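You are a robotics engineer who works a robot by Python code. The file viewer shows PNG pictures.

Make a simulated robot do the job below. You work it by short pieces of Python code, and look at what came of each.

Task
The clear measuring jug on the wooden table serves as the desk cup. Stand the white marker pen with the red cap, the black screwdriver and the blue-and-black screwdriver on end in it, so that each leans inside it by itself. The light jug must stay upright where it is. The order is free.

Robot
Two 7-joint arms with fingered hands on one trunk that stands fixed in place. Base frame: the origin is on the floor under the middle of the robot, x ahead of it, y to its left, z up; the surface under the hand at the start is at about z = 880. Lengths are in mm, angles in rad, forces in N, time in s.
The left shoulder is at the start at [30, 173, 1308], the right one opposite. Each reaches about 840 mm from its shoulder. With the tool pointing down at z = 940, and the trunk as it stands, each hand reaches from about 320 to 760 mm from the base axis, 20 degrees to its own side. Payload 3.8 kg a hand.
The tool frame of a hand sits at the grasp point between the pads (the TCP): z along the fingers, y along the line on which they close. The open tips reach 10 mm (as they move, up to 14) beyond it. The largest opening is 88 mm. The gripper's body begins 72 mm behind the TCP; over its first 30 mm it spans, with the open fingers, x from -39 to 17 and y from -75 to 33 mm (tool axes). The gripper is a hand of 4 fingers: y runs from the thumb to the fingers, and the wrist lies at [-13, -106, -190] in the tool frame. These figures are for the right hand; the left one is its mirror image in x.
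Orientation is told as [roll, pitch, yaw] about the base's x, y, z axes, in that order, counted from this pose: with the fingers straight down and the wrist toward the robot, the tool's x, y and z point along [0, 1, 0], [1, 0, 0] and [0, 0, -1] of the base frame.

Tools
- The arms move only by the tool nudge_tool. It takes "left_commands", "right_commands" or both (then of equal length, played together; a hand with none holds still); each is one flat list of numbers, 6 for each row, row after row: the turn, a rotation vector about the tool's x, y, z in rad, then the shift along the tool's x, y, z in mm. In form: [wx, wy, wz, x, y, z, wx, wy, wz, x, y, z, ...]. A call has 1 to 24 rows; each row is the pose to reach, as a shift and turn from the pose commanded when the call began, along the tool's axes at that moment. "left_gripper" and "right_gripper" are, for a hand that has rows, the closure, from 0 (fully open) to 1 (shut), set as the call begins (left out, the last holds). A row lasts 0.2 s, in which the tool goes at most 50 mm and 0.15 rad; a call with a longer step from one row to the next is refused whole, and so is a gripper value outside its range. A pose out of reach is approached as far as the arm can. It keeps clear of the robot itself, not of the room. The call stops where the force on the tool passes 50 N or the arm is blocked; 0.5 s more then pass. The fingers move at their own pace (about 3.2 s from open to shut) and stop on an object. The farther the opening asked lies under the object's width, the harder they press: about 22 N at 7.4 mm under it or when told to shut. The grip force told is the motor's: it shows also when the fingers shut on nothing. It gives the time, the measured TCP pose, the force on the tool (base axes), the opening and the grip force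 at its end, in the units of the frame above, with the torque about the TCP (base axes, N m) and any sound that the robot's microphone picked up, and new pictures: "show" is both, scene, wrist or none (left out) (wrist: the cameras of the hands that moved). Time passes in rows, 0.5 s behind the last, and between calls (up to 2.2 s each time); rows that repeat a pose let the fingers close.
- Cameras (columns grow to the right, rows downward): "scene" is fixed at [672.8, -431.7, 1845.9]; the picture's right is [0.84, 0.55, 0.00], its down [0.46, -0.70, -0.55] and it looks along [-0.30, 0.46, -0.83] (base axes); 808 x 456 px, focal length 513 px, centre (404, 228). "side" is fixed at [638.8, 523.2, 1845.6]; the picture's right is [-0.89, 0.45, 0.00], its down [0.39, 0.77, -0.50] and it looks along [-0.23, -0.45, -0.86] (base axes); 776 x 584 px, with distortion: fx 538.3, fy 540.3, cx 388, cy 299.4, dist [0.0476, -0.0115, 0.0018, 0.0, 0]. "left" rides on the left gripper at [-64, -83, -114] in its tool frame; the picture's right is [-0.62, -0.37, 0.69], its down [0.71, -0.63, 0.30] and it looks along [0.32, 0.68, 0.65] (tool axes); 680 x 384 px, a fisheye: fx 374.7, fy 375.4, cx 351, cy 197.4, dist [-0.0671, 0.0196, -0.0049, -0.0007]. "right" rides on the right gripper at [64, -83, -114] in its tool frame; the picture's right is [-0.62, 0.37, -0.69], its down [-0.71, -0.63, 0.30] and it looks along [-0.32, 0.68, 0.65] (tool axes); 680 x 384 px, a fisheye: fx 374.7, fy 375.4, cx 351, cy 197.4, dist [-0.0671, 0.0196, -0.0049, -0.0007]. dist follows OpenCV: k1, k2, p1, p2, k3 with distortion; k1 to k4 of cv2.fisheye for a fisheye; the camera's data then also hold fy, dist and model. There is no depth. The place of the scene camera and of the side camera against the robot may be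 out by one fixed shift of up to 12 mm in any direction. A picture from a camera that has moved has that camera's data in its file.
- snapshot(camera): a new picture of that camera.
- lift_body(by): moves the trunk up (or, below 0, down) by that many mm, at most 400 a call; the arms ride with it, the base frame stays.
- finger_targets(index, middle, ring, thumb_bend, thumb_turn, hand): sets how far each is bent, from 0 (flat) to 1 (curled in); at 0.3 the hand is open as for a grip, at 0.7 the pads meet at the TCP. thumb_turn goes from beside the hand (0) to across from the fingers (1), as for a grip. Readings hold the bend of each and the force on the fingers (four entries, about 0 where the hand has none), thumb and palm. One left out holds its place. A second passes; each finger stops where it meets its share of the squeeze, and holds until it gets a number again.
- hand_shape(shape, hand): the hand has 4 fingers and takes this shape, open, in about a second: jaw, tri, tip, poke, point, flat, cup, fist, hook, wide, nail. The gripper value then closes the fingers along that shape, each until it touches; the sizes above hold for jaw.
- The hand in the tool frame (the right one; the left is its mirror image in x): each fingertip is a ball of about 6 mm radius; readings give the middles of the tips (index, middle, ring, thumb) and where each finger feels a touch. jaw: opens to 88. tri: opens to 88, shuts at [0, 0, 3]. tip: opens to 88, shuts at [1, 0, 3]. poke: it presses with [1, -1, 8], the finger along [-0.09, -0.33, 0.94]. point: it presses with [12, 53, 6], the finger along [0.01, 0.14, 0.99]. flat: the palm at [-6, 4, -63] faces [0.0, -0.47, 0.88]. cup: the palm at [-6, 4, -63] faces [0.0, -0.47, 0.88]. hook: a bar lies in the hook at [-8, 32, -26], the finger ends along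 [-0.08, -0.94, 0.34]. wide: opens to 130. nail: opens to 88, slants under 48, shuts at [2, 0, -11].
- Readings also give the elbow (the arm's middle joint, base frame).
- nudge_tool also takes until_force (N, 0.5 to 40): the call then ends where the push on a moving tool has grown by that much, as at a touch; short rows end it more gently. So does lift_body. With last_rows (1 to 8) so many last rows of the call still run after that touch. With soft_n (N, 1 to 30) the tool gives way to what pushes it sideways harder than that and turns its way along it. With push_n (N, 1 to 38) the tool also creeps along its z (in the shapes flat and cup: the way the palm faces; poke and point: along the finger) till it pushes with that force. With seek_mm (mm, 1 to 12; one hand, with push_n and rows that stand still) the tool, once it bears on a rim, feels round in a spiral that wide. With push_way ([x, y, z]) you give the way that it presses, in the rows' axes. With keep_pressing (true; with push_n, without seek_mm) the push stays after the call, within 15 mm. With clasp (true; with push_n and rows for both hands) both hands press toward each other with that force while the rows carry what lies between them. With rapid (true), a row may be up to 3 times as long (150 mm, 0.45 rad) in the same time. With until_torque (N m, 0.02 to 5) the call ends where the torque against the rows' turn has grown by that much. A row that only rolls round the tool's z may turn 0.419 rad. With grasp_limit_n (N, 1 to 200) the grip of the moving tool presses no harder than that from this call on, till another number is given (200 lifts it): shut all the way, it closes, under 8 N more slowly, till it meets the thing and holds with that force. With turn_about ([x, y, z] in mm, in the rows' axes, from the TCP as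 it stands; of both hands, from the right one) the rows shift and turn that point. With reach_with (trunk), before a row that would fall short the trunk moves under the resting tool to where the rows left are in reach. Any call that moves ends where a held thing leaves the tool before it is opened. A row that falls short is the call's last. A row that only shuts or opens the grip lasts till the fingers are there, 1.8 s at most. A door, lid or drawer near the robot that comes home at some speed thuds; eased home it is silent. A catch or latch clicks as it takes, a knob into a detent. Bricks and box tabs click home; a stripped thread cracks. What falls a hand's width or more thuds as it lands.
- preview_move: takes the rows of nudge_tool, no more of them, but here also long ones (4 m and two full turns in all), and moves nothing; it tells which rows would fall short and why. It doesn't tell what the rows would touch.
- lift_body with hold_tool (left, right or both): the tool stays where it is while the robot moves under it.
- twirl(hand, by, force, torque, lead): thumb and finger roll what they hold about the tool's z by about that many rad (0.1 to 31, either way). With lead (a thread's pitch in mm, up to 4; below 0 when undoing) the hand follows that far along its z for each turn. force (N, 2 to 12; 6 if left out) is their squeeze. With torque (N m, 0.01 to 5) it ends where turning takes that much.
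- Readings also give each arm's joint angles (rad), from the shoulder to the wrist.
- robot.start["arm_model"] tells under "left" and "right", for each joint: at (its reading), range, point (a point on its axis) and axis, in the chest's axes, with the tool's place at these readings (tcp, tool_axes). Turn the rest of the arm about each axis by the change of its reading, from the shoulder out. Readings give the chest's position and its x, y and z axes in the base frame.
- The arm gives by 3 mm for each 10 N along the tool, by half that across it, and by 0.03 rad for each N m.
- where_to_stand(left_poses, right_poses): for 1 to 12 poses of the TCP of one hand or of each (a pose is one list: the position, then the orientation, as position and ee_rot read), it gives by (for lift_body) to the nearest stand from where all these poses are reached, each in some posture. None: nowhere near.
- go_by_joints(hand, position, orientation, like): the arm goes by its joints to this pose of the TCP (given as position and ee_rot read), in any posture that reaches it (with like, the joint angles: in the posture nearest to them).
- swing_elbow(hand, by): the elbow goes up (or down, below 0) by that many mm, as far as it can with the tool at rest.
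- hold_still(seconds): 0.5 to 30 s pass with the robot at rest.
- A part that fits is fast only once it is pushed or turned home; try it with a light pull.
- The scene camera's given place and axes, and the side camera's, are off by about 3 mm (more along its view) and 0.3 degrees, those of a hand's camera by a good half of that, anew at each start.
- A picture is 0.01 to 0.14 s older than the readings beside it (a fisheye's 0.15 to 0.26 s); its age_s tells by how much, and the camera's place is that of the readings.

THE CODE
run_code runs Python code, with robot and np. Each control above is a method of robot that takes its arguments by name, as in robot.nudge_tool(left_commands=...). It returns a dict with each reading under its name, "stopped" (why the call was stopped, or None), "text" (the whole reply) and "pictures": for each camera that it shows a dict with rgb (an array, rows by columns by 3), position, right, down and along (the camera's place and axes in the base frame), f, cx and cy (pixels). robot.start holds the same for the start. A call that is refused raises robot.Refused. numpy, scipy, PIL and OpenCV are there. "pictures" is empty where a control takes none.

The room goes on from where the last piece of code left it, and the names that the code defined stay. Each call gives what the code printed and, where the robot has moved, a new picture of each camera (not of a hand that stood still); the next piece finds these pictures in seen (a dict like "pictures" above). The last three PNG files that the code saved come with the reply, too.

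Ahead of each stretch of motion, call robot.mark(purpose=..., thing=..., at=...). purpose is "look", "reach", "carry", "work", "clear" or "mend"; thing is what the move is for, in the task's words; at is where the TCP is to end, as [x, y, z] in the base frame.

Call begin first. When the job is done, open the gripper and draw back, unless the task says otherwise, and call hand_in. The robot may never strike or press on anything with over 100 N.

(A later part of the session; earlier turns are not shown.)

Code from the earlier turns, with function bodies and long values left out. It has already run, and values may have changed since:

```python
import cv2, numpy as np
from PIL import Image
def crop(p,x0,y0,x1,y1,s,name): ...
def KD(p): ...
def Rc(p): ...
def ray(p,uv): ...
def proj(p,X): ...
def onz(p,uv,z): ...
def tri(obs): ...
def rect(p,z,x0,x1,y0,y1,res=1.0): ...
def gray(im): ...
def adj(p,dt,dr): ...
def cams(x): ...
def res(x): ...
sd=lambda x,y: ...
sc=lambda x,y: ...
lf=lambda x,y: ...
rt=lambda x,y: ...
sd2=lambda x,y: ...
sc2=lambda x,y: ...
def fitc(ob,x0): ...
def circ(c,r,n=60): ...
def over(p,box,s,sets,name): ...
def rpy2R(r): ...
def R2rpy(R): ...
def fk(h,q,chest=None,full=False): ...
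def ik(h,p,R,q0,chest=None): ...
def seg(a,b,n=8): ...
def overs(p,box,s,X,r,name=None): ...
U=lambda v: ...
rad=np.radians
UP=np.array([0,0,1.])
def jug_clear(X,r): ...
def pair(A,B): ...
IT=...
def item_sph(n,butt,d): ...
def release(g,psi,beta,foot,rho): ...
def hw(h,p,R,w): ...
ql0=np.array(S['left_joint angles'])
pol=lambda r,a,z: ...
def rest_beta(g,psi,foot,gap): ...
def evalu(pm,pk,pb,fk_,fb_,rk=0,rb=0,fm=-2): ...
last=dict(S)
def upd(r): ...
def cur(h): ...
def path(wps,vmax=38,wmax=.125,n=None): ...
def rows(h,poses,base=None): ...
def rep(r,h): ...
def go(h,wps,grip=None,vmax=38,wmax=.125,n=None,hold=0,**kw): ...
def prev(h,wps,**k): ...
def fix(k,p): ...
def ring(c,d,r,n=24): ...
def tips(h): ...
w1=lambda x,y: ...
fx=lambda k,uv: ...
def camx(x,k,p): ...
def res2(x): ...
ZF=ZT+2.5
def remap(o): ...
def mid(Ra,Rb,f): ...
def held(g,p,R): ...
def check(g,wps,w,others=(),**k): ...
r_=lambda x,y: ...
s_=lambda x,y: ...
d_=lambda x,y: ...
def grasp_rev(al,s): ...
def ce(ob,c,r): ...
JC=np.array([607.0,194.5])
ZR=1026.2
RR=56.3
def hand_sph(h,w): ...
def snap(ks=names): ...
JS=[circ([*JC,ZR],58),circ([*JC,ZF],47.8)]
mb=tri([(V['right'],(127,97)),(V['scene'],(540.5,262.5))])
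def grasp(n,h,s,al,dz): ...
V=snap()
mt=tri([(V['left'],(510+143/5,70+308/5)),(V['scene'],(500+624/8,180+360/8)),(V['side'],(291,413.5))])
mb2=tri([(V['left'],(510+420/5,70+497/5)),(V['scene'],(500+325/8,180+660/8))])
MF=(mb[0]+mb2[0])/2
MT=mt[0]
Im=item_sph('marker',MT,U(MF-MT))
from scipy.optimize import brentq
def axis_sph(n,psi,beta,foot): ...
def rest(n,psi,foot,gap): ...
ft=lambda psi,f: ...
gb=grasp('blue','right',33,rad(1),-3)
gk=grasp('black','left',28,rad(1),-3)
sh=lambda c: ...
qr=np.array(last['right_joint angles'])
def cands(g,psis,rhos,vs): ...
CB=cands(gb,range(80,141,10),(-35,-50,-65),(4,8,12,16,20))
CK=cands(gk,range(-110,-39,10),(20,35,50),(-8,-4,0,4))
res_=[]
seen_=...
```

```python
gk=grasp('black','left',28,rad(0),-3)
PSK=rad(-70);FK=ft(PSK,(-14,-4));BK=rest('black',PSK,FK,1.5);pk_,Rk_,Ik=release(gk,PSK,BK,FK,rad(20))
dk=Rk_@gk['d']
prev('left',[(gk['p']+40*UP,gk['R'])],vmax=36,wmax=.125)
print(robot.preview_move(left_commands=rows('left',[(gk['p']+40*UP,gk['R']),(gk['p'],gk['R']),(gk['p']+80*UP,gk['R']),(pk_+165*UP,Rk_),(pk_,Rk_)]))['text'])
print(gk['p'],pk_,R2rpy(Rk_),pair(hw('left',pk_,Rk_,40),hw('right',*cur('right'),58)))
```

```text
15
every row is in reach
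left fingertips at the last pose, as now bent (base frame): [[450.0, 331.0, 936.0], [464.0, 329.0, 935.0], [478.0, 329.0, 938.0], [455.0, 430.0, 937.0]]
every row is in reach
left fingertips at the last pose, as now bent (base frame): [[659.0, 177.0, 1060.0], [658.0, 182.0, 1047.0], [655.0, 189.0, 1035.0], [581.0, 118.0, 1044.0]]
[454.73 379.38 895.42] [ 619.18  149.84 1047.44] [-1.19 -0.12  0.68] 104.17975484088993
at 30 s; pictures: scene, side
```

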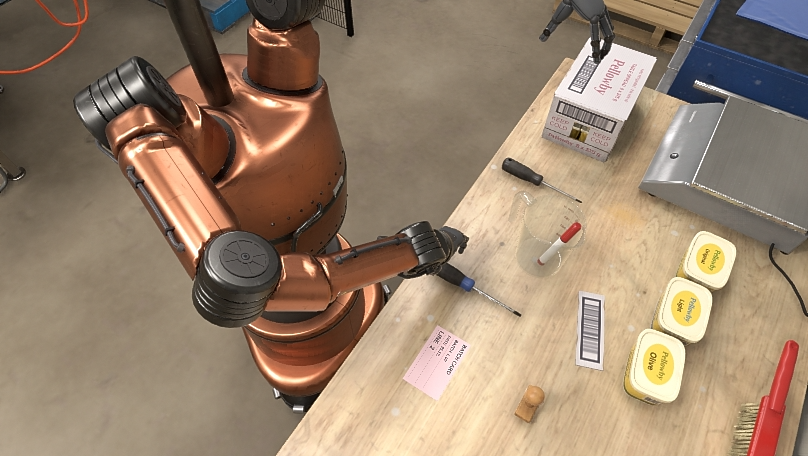

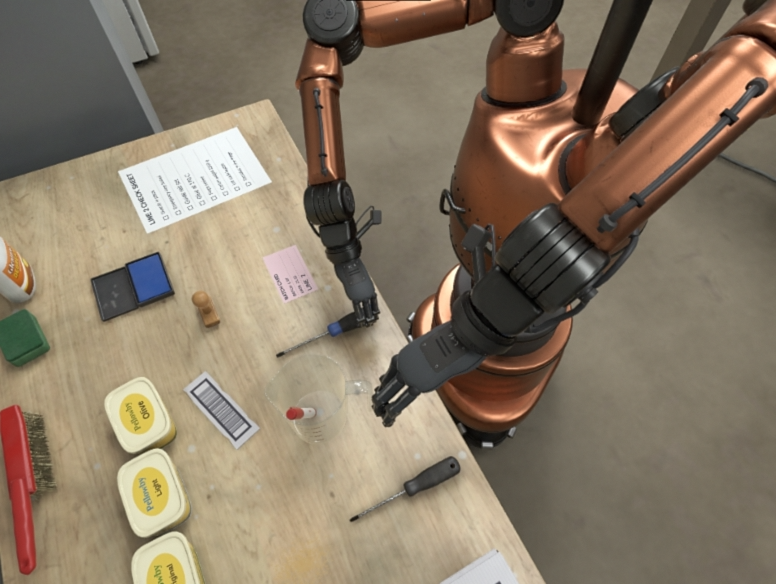

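```python
robot.mark(purpose='reach',thing='black screwdriver',at=[float(x) for x in gk['p']])
r=go('left',[(gk['p']+35*UP,gk['R'])],grip=1-55/88,vmax=36,wmax=.125)
V=snap(['left'])
it=IT['black']
over(V['left'],(240,60,640,384),3,[ring(it['butt']+15*it['d'],it['d'],15.5,40),ring(it['butt']+50*it['d'],it['d'],15.5,40),it['butt'],it['tip'],tips('left')],'c.png')
```

```text
t 33.3 stopped None chest [-0.2, -0.2, 1309.3]
   left_position [455.9, 380.0, 932.5]
   left_ee_rot [0.0, -0.005, -1.578]
   left_contact_force [0.4, -0.8, 0.4]
   left_ft_torque [0.01, -0.02, -0.03]
   left_gripper_width 57.0
   left_grasp_force 0.1
   left_shape jaw
   left_bend [0.45, 0.45, 0.45, 0.44, 0.99]
   left_finger forces [0.0, 0.0, 0.1, 0.0, 0.0, 0.0]
   left_fingertips [[-5.4, 34.1, 4.2], [8.9, 32.9, 3.0], [23.4, 34.0, -0.3], [0.1, -34.3, 2.8]]
   left_joint angles [0.86, 1.213, 0.363, 1.061, -0.126, 1.098, -2.203]
   left_elbow [247.1, 414.9, 1306.1]
at 33 s; pictures: scene, left, side, c.png
```

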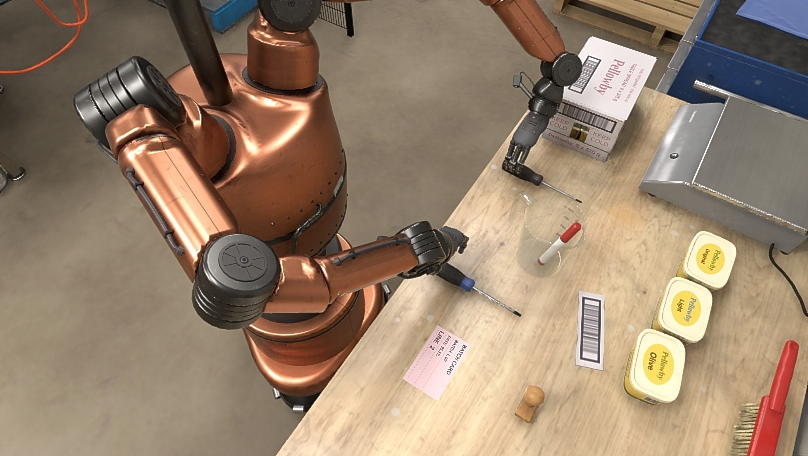

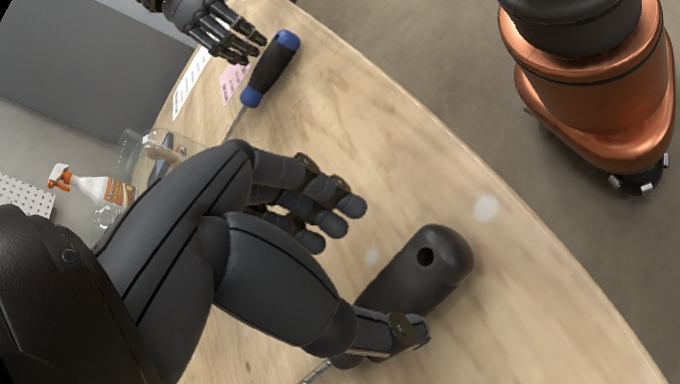

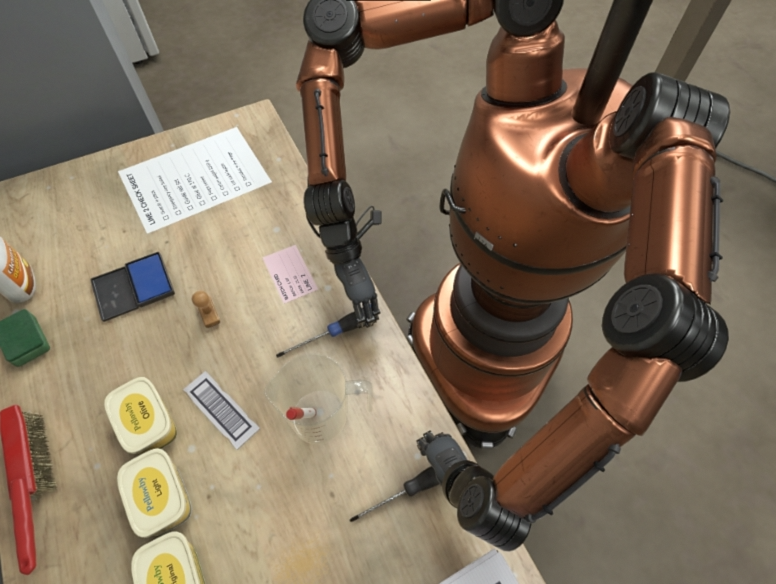

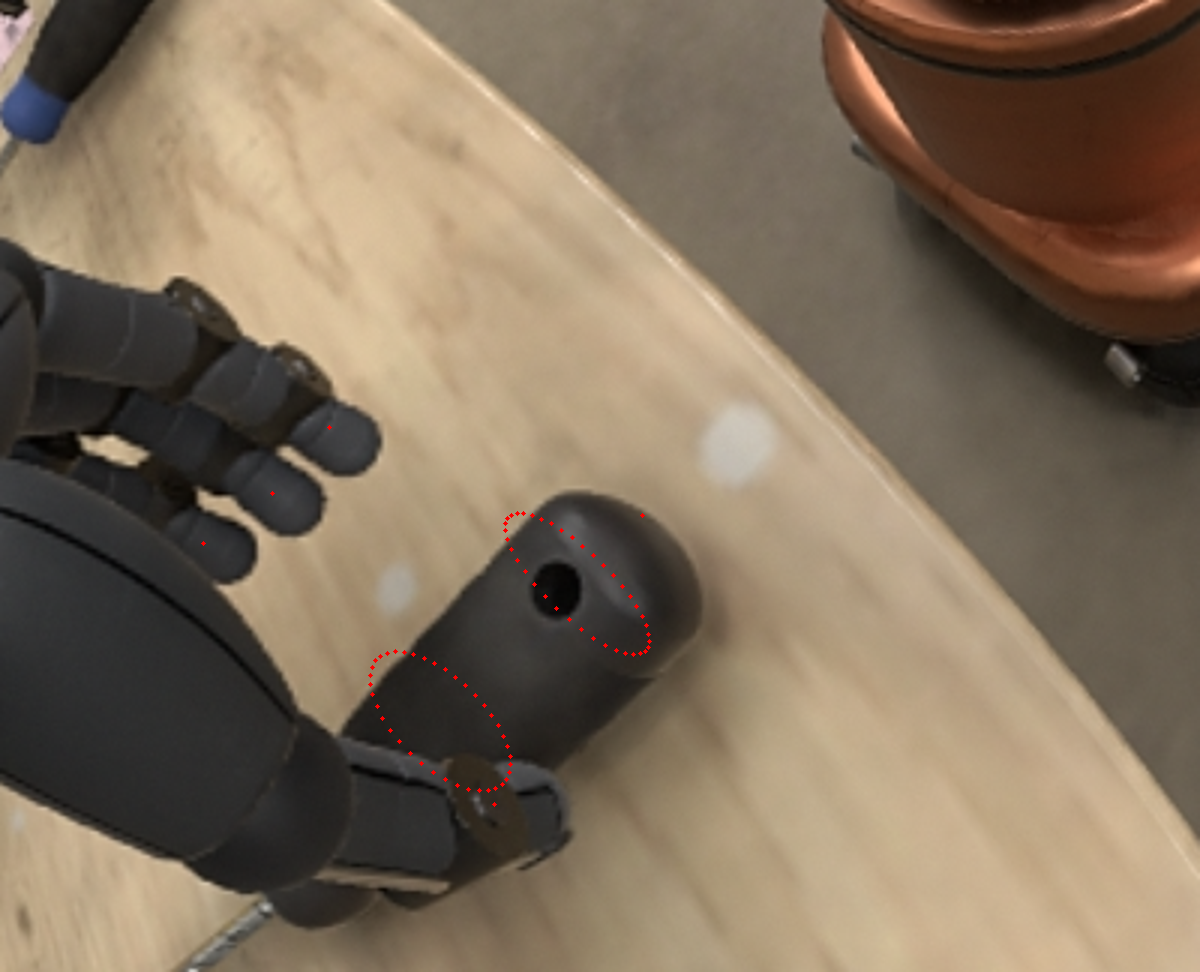

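```python
gk=grasp('black','left',29,rad(-2.5),-2.7)
r=go('left',[(gk['p'],gk['R'])],vmax=12)
print(gk['p'],tips('left'))
if not r['stopped']:
    r=upd(robot.nudge_tool(left_commands=[0.]*12,left_gripper=1.0,grasp_limit_n=22)); rep(r,'left'); print(tips('left'))
```

```text
t 34.6 stopped None chest [-0.1, -0.0, 1309.2]
   left_position [455.2, 379.8, 896.8]
   left_ee_rot [-0.036, 0.004, -1.576]
   left_contact_force [-0.2, 0.0, -0.4]
   left_ft_torque [-0.04, -0.01, 0.02]
   left_gripper_width 57.0
   left_grasp_force 0.1
   left_shape jaw
   left_bend [0.45, 0.45, 0.45, 0.44, 0.99]
   left_finger forces [0.1, 0.0, 0.0, 0.0, 0.0, 0.0]
   left_fingertips [[-5.4, 34.1, 4.2], [8.9, 32.9, 3.0], [23.4, 34.0, -0.3], [0.1, -34.3, 2.8]]
   left_joint angles [0.834, 1.33, 0.335, 0.918, -0.141, 1.136, -2.199]
   left_elbow [252.1, 402.1, 1272.6]
[455.84 379.38 895.67] [[449.48 345.75 892.66]
 [463.82 346.87 893.35]
 [478.42 345.68 896.12]
 [455.38 414.11 894.14]]
t 36.7 stopped None chest [-0.2, -0.1, 1309.2]
   left_position [455.2, 379.5, 897.0]
   left_ee_rot [-0.034, 0.003, -1.577]
   left_contact_force [0.1, -0.7, -0.2]
   left_mean force [0.11, -0.35, 0.0]
   left_ft_torque [0.01, 0.0, -0.01]
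   left_gripper_width 23.2
   left_grasp_force 16.8
   left_shape jaw
   left_bend [0.63, 0.59, 0.6, 0.56, 1.0]
   left_finger forces [10.1, 5.6, 2.7, 0.1, 15.0, 0.0]
   left_fingertips [[-4.0, 14.9, 3.8], [9.2, 18.0, 4.1], [22.6, 16.3, 0.8], [-2.2, -21.1, 3.2]]
   left_touch [[-4.2, 14.8, 3.1], [8.6, 15.1, 1.8], [22.9, 13.3, 0.4], [-1.0, -16.7, 2.3]]
   left_joint angles [0.834, 1.33, 0.337, 0.92, -0.141, 1.134, -2.201]
   left_elbow [252.1, 402.1, 1272.6]
[[450.98 364.64 893.29]
 [464.14 361.46 892.54]
 [477.66 363.07 895.38]
 [453.02 400.62 893.94]]
at 37 s; pictures: scene, left, side
```

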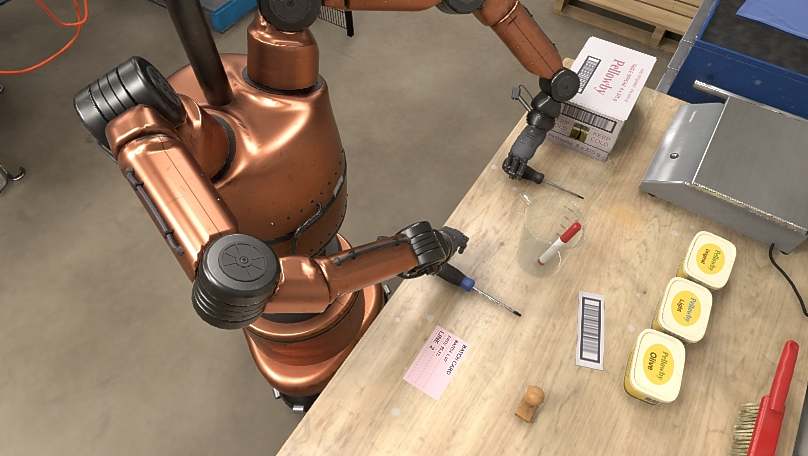

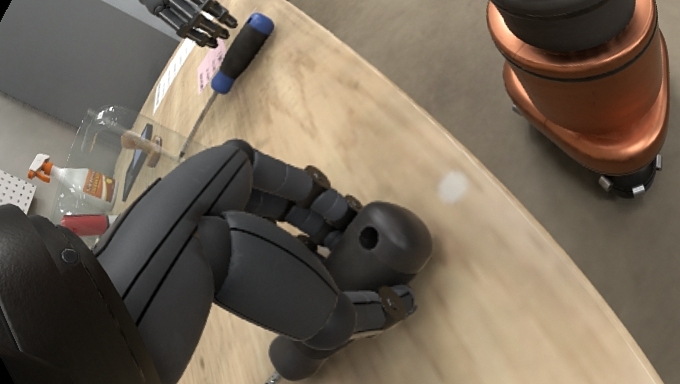

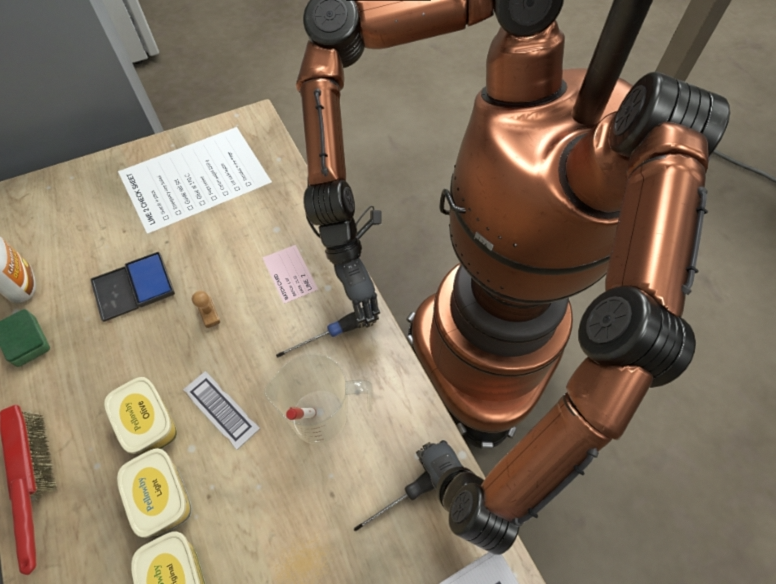

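```python
V7=snap(['left'])
robot.mark(purpose='carry',thing='black screwdriver',at=[float(x) for x in pk_])
p,R=cur('left')
r=go('left',[(p+[0,0,14],R),(p+[6,-3,40],R)],vmax=14)
V=snap()
Image.fromarray(np.hstack([V7['left']['rgb'][150:,230:470],V['left']['rgb'][150:,230:470]]).astype(np.uint8)).resize((1440,702),Image.BICUBIC).save('a.png')
crop(V['side'],335,420,475,550,7,'b.png');crop(V['scene'],485,120,605,220,8,'c.png')
```

```text
t 38.1 stopped None chest [-0.1, -0.0, 1309.2]
   left_position [461.3, 375.6, 934.5]
   left_ee_rot [-0.037, 0.002, -1.576]
   left_contact_force [0.6, 0.1, -0.7]
   left_ft_torque [-0.01, 0.06, -0.03]
   left_gripper_width 21.5
   left_grasp_force 21.9
   left_shape jaw
   left_bend [0.63, 0.59, 0.61, 0.56, 1.0]
   left_finger forces [12.4, 8.3, 3.1, 0.1, 20.7, 0.1]
   left_fingertips [[-4.0, 14.9, 3.8], [9.8, 18.5, 4.1], [22.6, 16.3, 0.8], [-1.5, -19.9, 2.7]]
   left_touch [[-4.8, 13.1, 2.8], [8.2, 14.4, 3.4], [23.8, 12.9, 1.3], [-0.8, -16.7, 1.6]]
   left_joint angles [0.822, 1.229, 0.347, 1.014, -0.131, 1.136, -2.155]
   left_elbow [252.5, 411.0, 1302.3]
at 38 s; pictures: scene, left, side, a.png, b.png, c.png
```

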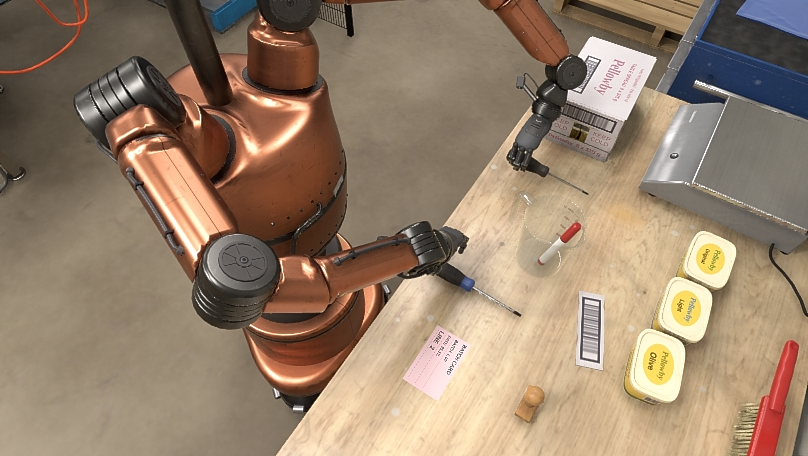

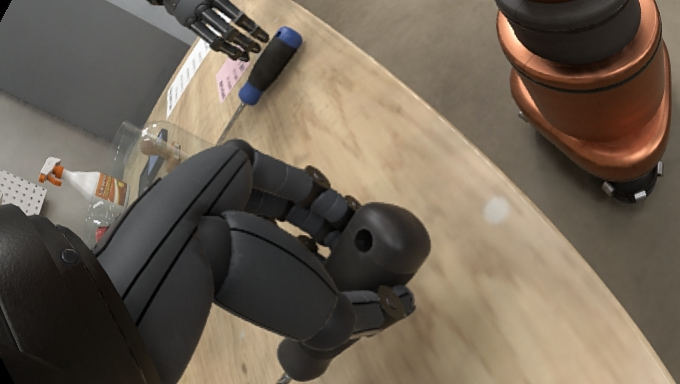

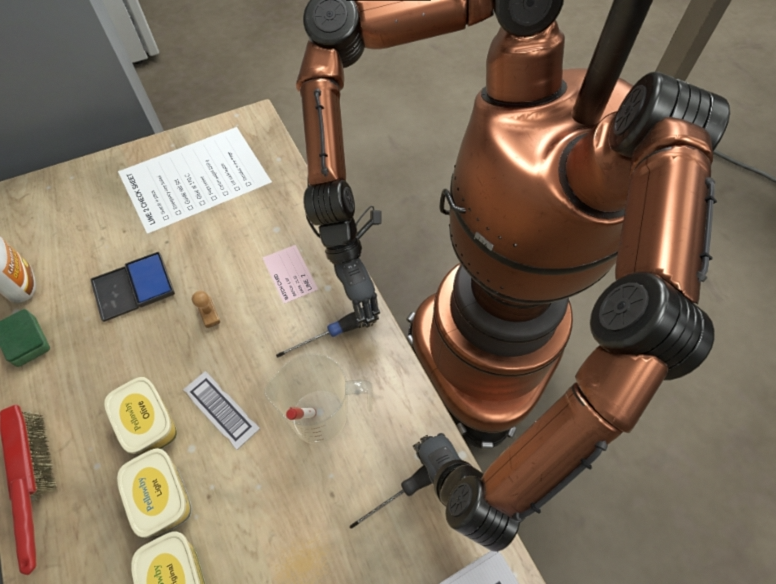

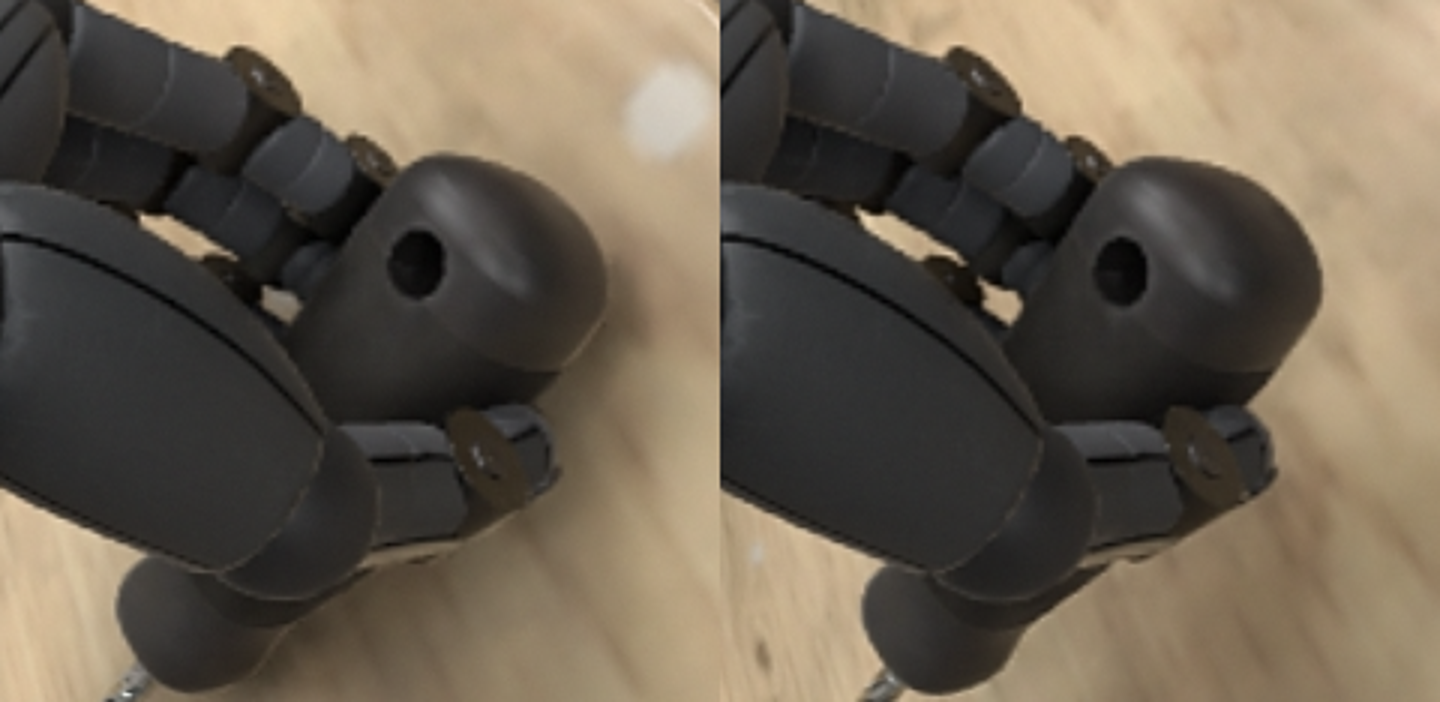

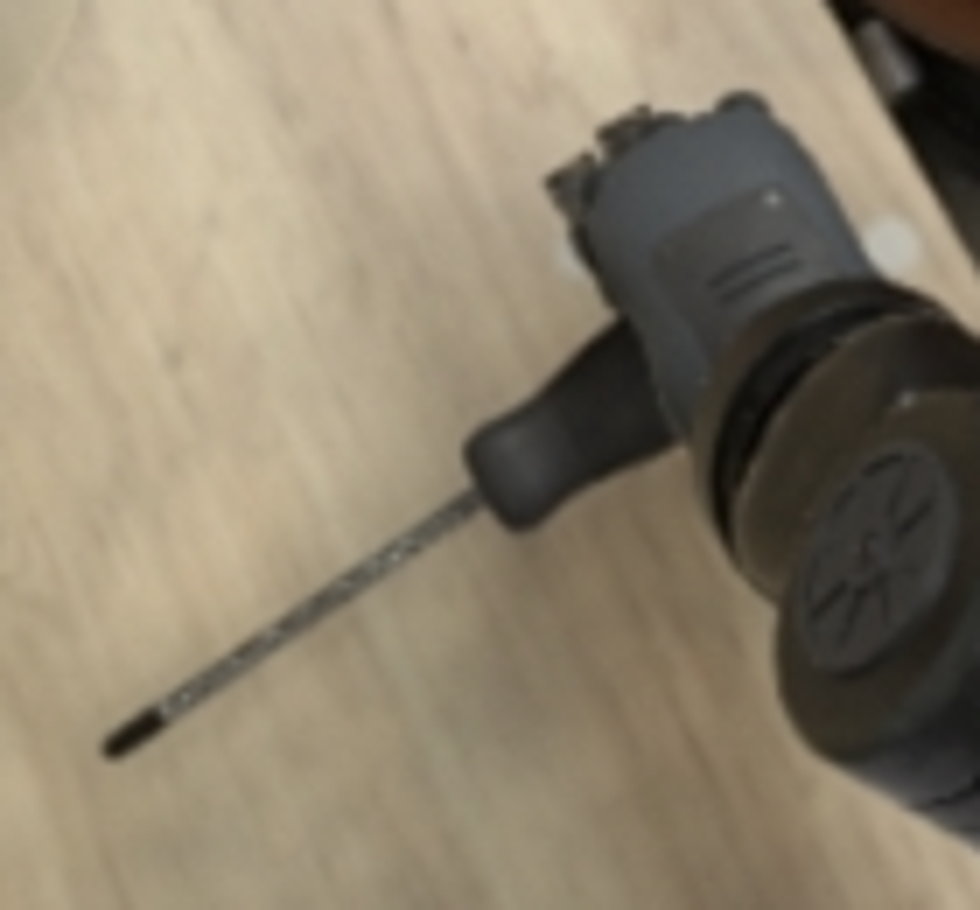

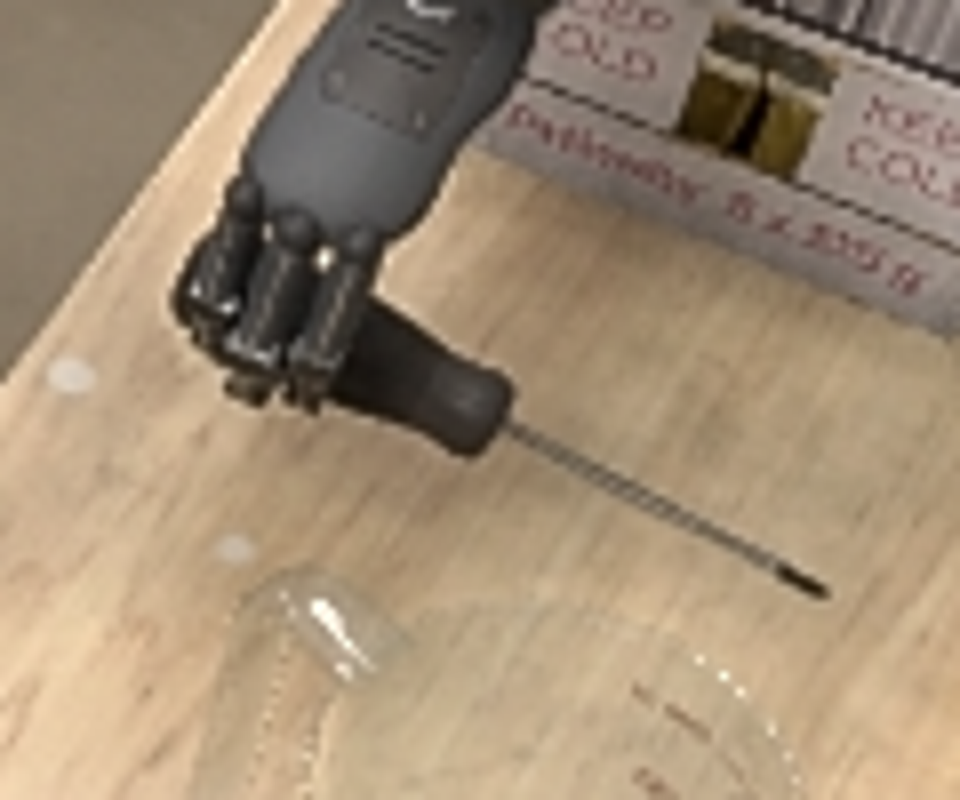

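```python
tp=tri([(V['side'],(335+104/7,420+754/7)),(V['scene'],(485+830/8,120+596/8))]); nk=tri([(V['side'],(335+482/7,420+498/7)),(V['scene'],(485+500/8,120+425/8))])
p,R=cur('left');tt=R.T@(tp[0]-p);nt=R.T@(nk[0]-p);print(tp,nk,tt,nt)
gk['d']=U(tt-np.array([0,-2,0.5]));gk['b']=tt-IT['black']['L']*gk['d'];print(gk['b'],gk['d'])
pk_,Rk_,Ik=release(gk,PSK,BK,FK,rad(20)); dk=Rk_@gk['d']
top=pk_+165*UP+[2,-8,0]
wps=[(np.array([485,355,1070.]),mid(R,Rk_,.25)),(np.array([550,280,1205.]),mid(R,Rk_,.62)),(top,Rk_)]
check(gk,wps,24,[Im],vmax=34,wmax=.125); prev('left',wps,vmax=34,wmax=.125)
for p_,R_ in path([cur('left')]+wps,vmax=34,wmax=.125): print(p_+R_@tt)
```

```text
(array([634.74, 391.61, 906.76]), [0.1, 0.1]) (array([533.53, 383.88, 923.49]), [0.7, 0.7]) [174.26 -16.86  21.35] [72.55 -8.63  8.35]
[-26.87   0.29  -2.71] [ 0.99 -0.08  0.12]
[463.08 374.51 950.85] low 918 tilt 80 item-jug 142.2 hand-jug 125.6 hands 218 [(np.float64(185.3), np.float64(184.8))]
[467.28 371.31 982.62] low 944 tilt 78 item-jug 141.0 hand-jug 119.7 hands 222 [(np.float64(187.7), np.float64(180.6))]
[ 472.24  366.98 1012.75] low 968 tilt 76 item-jug 138.6 hand-jug 115.2 hands 230 [(np.float64(187.6), np.float64(177.8))]
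[ 477.85  361.76 1040.82] low 989 tilt 74 item-jug 133.9 hand-jug 117.0 hands 235 [(np.float64(185.8), np.float64(179.0))]
[ 484.03  355.92 1066.4 ] low 1007 tilt 71 item-jug 131.0 hand-jug 122.3 hands 241 [(np.float64(185.7), np.float64(182.9))]
[ 491.07  349.13 1090.95] low 1023 tilt 68 item-jug 130.6 hand-jug 125.7 hands 248 [(np.float64(186.4), np.float64(185.6))]
[ 499.42  340.65 1116.63] low 1040 tilt 65 item-jug 132.8 hand-jug 131.9 hands 255 [(np.float64(187.6), np.float64(188.9))]
[ 508.78  330.69 1141.85] low 1056 tilt 62 item-jug 137.5 hand-jug 141.7 hands 263 [(np.float64(189.2), np.float64(194.1))]
[ 518.81  319.47 1164.94] low 1070 tilt 58 item-jug 142.2 hand-jug 153.2 hands 267 [(np.float64(190.6), np.float64(200.0))]
[ 529.19  307.21 1184.26] low 1080 tilt 55 item-jug 145.0 hand-jug 163.3 hands 270 [(np.float64(190.8), np.float64(205.1))]
[ 539.59  294.13 1198.14] low 1085 tilt 51 item-jug 145.0 hand-jug 170.0 hands 271 [(np.float64(188.2), np.float64(207.3))]
[ 549.69  280.45 1204.92] low 1083 tilt 47 item-jug 138.3 hand-jug 170.0 hands 269 [(np.float64(179.0), np.float64(204.6))]
[ 559.56  265.68 1207.19] low 1076 tilt 43 item-jug 123.0 hand-jug 167.4 hands 262 [(np.float64(163.7), np.float64(198.5))]
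[ 569.54  249.2  1209.17] low 1070 tilt 39 item-jug 104.4 hand-jug 166.7 hands 254 [(np.float64(145.4), np.float64(192.5))]
[ 579.65  231.13 1210.83] low 1065 tilt 35 item-jug 82.2 hand-jug 166.5 hands 246 [(np.float64(124.2), np.float64(187.1))]
[ 589.86  211.63 1212.16] low 1060 tilt 31 item-jug 56.7 hand-jug 167.5 hands 234 [(np.float64(100.7), np.float64(182.7))]
[ 600.19  190.81 1213.15] low 1055 tilt 27 item-jug 32.6 hand-jug 169.7 hands 217 [(np.float64(77.6), np.float64(179.9))]
[ 610.63  168.81 1213.77] low 1051 tilt 24 item-jug 27.2 hand-jug 168.8 hands 192 [(np.float64(59.2), np.float64(179.3))]
[ 618.53  151.63 1213.98] low 1048 tilt 21 item-jug 43.2 hand-jug 165.2 hands 175 [(np.float64(53.4), np.float64(180.5))]
[ 622.24  143.43 1214.01] low 1047 tilt 20 item-jug 51.6 hand-jug 163.7 hands 168 [(np.float64(54.2), np.float64(181.6))]
20
every row is in reach
left fingertips at the last pose, as now bent (base frame): [[639.0, 148.0, 1220.0], [640.0, 156.0, 1208.0], [635.0, 164.0, 1197.0], [610.0, 130.0, 1210.0]]
[635.23 398.17 920.64]
[635.63 409.78 946.75]
[635.22 419.39 970.37]
[633.99 427.05 991.16]
[ 631.94  432.81 1008.81]
[ 629.49  436.2  1024.88]
[ 627.23  436.32 1041.67]
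[ 625.01  433.25 1057.71]
[ 622.68  427.1  1071.49]
[ 620.08  418.03 1081.47]
[ 617.1   406.2  1086.15]
[ 613.58  391.82 1084.  ]
[ 609.83  374.41 1077.74]
[ 606.38  353.38 1071.7 ]
[ 603.42  328.93 1065.99]
[ 601.16  301.3  1060.71]
[ 599.77  270.74 1055.92]
[ 599.43  237.52 1051.71]
[ 599.96  211.05 1048.96]
[ 600.45  198.29 1047.8 ]
at 38 s; pictures: scene, side
```

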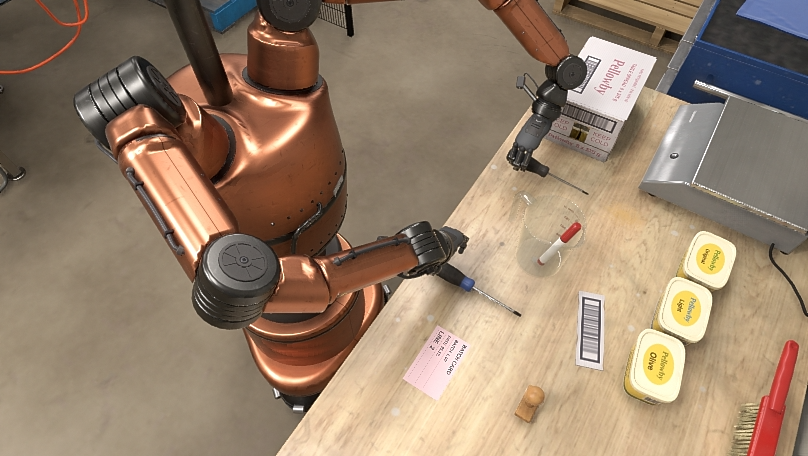

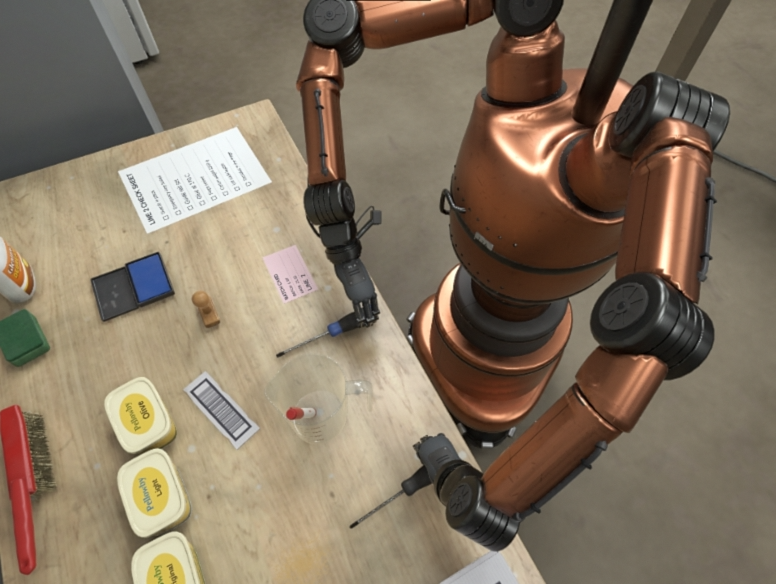

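```python
robot.mark(purpose='carry',thing='black screwdriver',at=[float(x) for x in pk_])
wps[-1]=(pk_+165*UP,Rk_)
r=go('left',wps,vmax=32,wmax=.118)
V=snap()
def show(g,V):
    p,R=cur(g['h']); b=p+R@g['b'];d=R@g['d'];L=IT[g['n']]['L'];X=np.array([b,b+101*d,b+L*d]); boxes={}
    for k,nm in(('side','a.png'),('scene','b.png')):
        c=proj(V[k],X).mean(0); bx=(int(c[0]-70),int(c[1]-70),int(c[0]-70)+140,int(c[1]-70)+140); boxes[k]=bx
        over(V[k],bx,7,[X]+JS,nm)
    print(boxes); return boxes
bx=show(gk,V)
```

```text
t 42.8 stopped None chest [1.2, 0.1, 1307.3]
   left_position [622.4, 152.0, 1214.2]
   left_ee_rot [-1.115, -0.191, 0.648]
   left_contact_force [0.7, -0.1, -0.6]
   left_ft_torque [-0.01, -0.01, -0.02]
   left_gripper_width 20.9
   left_grasp_force 21.8
   left_shape jaw
   left_bend [0.63, 0.59, 0.61, 0.56, 1.0]
   left_finger forces [11.6, 7.8, 4.7, 0.0, 20.9, 0.0]
   left_fingertips [[-5.8, 13.9, 3.3], [8.6, 17.6, 3.3], [22.6, 16.3, 0.8], [0.0, -20.8, 2.1]]
   left_touch [[-6.2, 12.1, 2.8], [8.6, 15.4, 2.4], [23.3, 12.2, 1.5], [-0.5, -17.3, 2.2]]
   left_joint angles [1.089, 1.799, 1.667, 1.99, 0.351, -0.902, -1.276]
   left_elbow [205.8, 395.6, 1151.2]
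{'side': (219, 273, 359, 413), 'scene': (500, 117, 640, 257)}
at 43 s; pictures: scene, left, side, a.png, b.png
```

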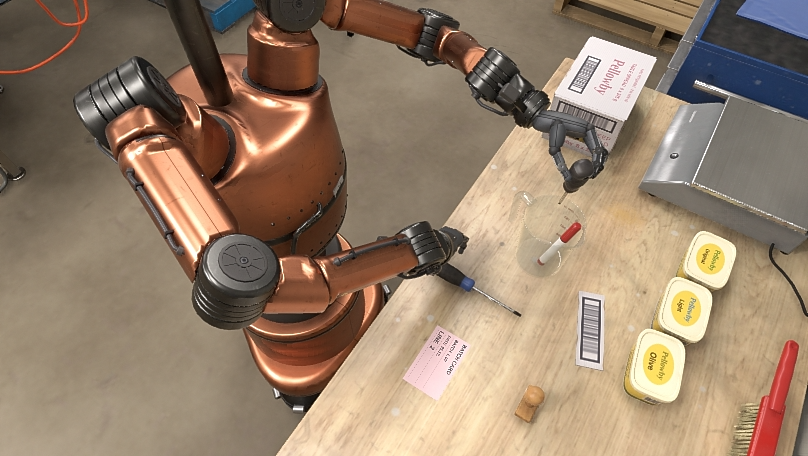

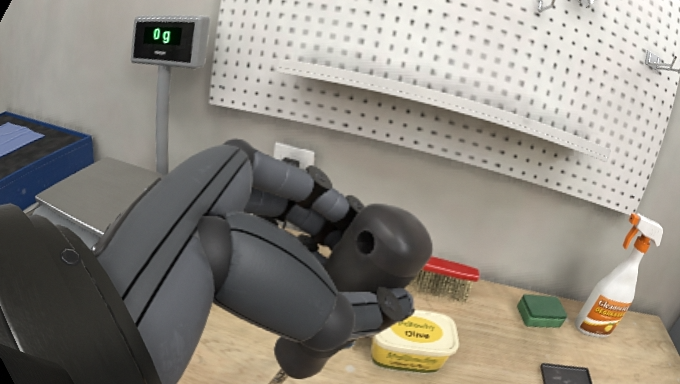

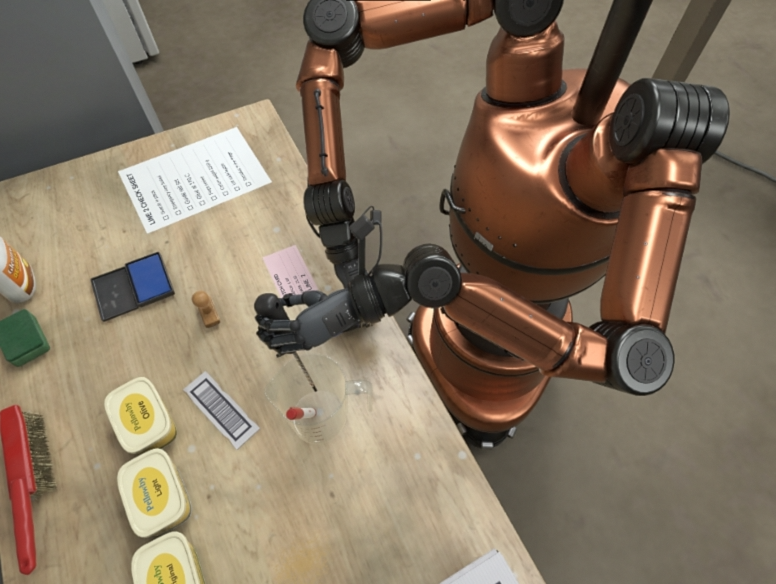

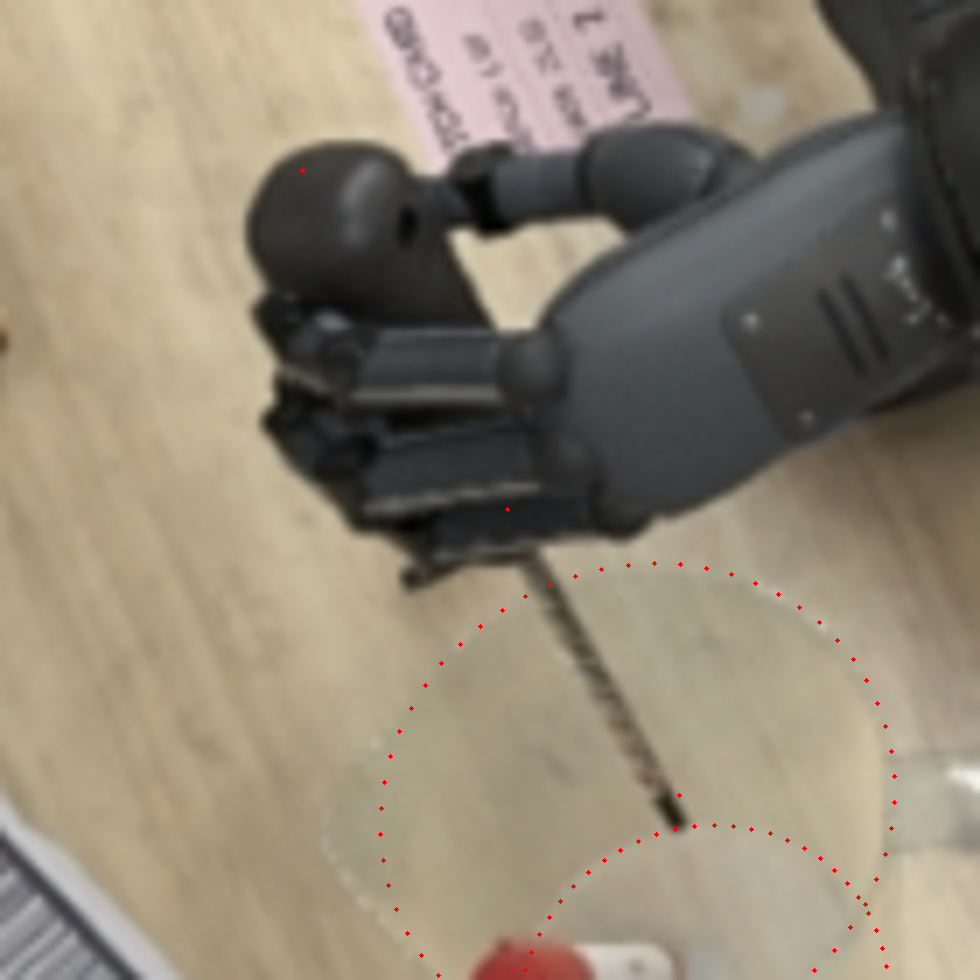

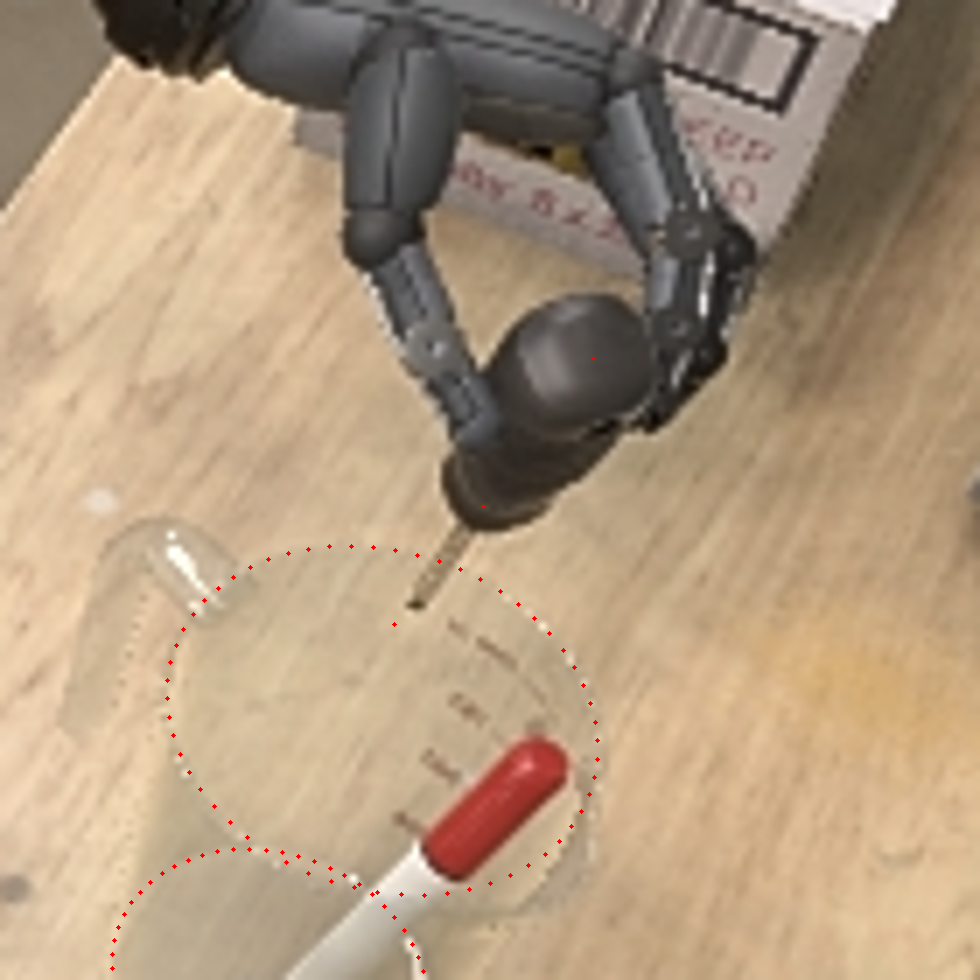

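```python
def pick(V,bx,sd_,sc_): return tri([(V['side'],(bx['side'][0]+sd_[0]/7,bx['side'][1]+sd_[1]/7)),(V['scene'],(bx['scene'][0]+sc_[0]/7,bx['scene'][1]+sc_[1]/7))])
tp=pick(V,bx,(683,832),(412,609)); bt=pick(V,bx,(308,180),(597,345)); print(tp,bt,np.linalg.norm(tp[0]-bt[0]))
p,R=cur('left');tt=R.T@(tp[0]-p);print(tt,R.T@(bt[0]-p))
gk['d']=R.T@U(tp[0]-bt[0]);gk['b']=tt-IT['black']['L']*gk['d'];print(gk['b'],gk['d'])
pk_,Rk_,Ik=release(gk,PSK,BK,FK,rad(20)); lk=np.array([np.cos(PSK),np.sin(PSK),0])
wps=[(pk_+12*UP-2*lk,Rk_)]
check(gk,wps,24,[Im],vmax=22)
robot.mark(purpose='carry',thing='black screwdriver',at=[float(x) for x in pk_])
r=go('left',wps,vmax=22)
V=snap();bx=show(gk,V)
```

```text
(array([ 601.77,  214.81, 1047.74]), [0.3, 0.3]) (array([ 624.02,  144.9 , 1240.22]), [0.3, 0.3]) 205.99299510393556
[177.94 -10.52  17.59] [-26.37   2.    -5.53]
[-23.7    1.84  -5.23] [ 0.99 -0.06  0.11]
[ 622.24  151.79 1204.21] low 1037 tilt 21 item-jug 35.9 hand-jug 154.7 hands 173 [(np.float64(44.8), np.float64(170.1))]
[ 621.91  151.37 1184.23] low 1017 tilt 21 item-jug 33.6 hand-jug 134.8 hands 166 [(np.float64(36.2), np.float64(150.8))]
[ 621.58  150.95 1164.24] low 997 tilt 21 item-jug 32.8 hand-jug 115.1 hands 160 [(np.float64(31.6), np.float64(131.8))]
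[ 621.25  150.53 1144.26] low 976 tilt 20 item-jug 32.0 hand-jug 95.5 hands 156 [(np.float64(27.4), np.float64(113.0))]
[ 620.93  150.11 1124.28] low 956 tilt 20 item-jug 31.1 hand-jug 76.0 hands 152 [(np.float64(24.5), np.float64(94.6))]
[ 620.6   149.69 1104.3 ] low 936 tilt 20 item-jug 26.3 hand-jug 56.9 hands 138 [(np.float64(20.9), np.float64(76.4))]
[ 620.27  149.27 1084.32] low 916 tilt 20 item-jug 18.0 hand-jug 38.6 hands 125 [(np.float64(17.3), np.float64(58.4))]
[ 620.02  148.96 1069.33] low 901 tilt 20 item-jug 10.6 hand-jug 26.3 hands 116 [(np.float64(14.6), np.float64(45.1))]
[ 619.91  148.81 1062.34] low 894 tilt 20 item-jug 7.5 hand-jug 21.4 hands 112 [(np.float64(13.4), np.float64(39.0))]
t 45.1 stopped None chest [1.2, 0.1, 1307.3]
   left_position [620.0, 149.7, 1061.9]
   left_ee_rot [-1.124, -0.173, 0.648]
   left_contact_force [-0.1, 0.2, 0.1]
   left_ft_torque [-0.02, 0.0, 0.01]
   left_gripper_width 21.2
   left_grasp_force 21.8
   left_shape jaw
   left_bend [0.63, 0.59, 0.61, 0.56, 1.0]
   left_finger forces [11.0, 9.2, 4.6, 0.0, 21.1, 0.0]
   left_fingertips [[-5.8, 13.9, 3.3], [8.6, 17.6, 3.3], [22.6, 16.3, 0.8], [0.0, -20.8, 2.1]]
   left_touch [[-5.3, 13.0, 3.7], [8.0, 15.1, 1.6], [23.3, 13.4, 1.3], [0.3, -16.6, 2.2]]
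   left_joint angles [1.182, 1.834, 1.281, 1.819, -0.122, -0.604, -0.831]
   left_elbow [178.5, 396.8, 1126.4]
{'side': (236, 314, 376, 454), 'scene': (478, 165, 618, 305)}
at 45 s; pictures: scene, left, side, a.png, b.png
```

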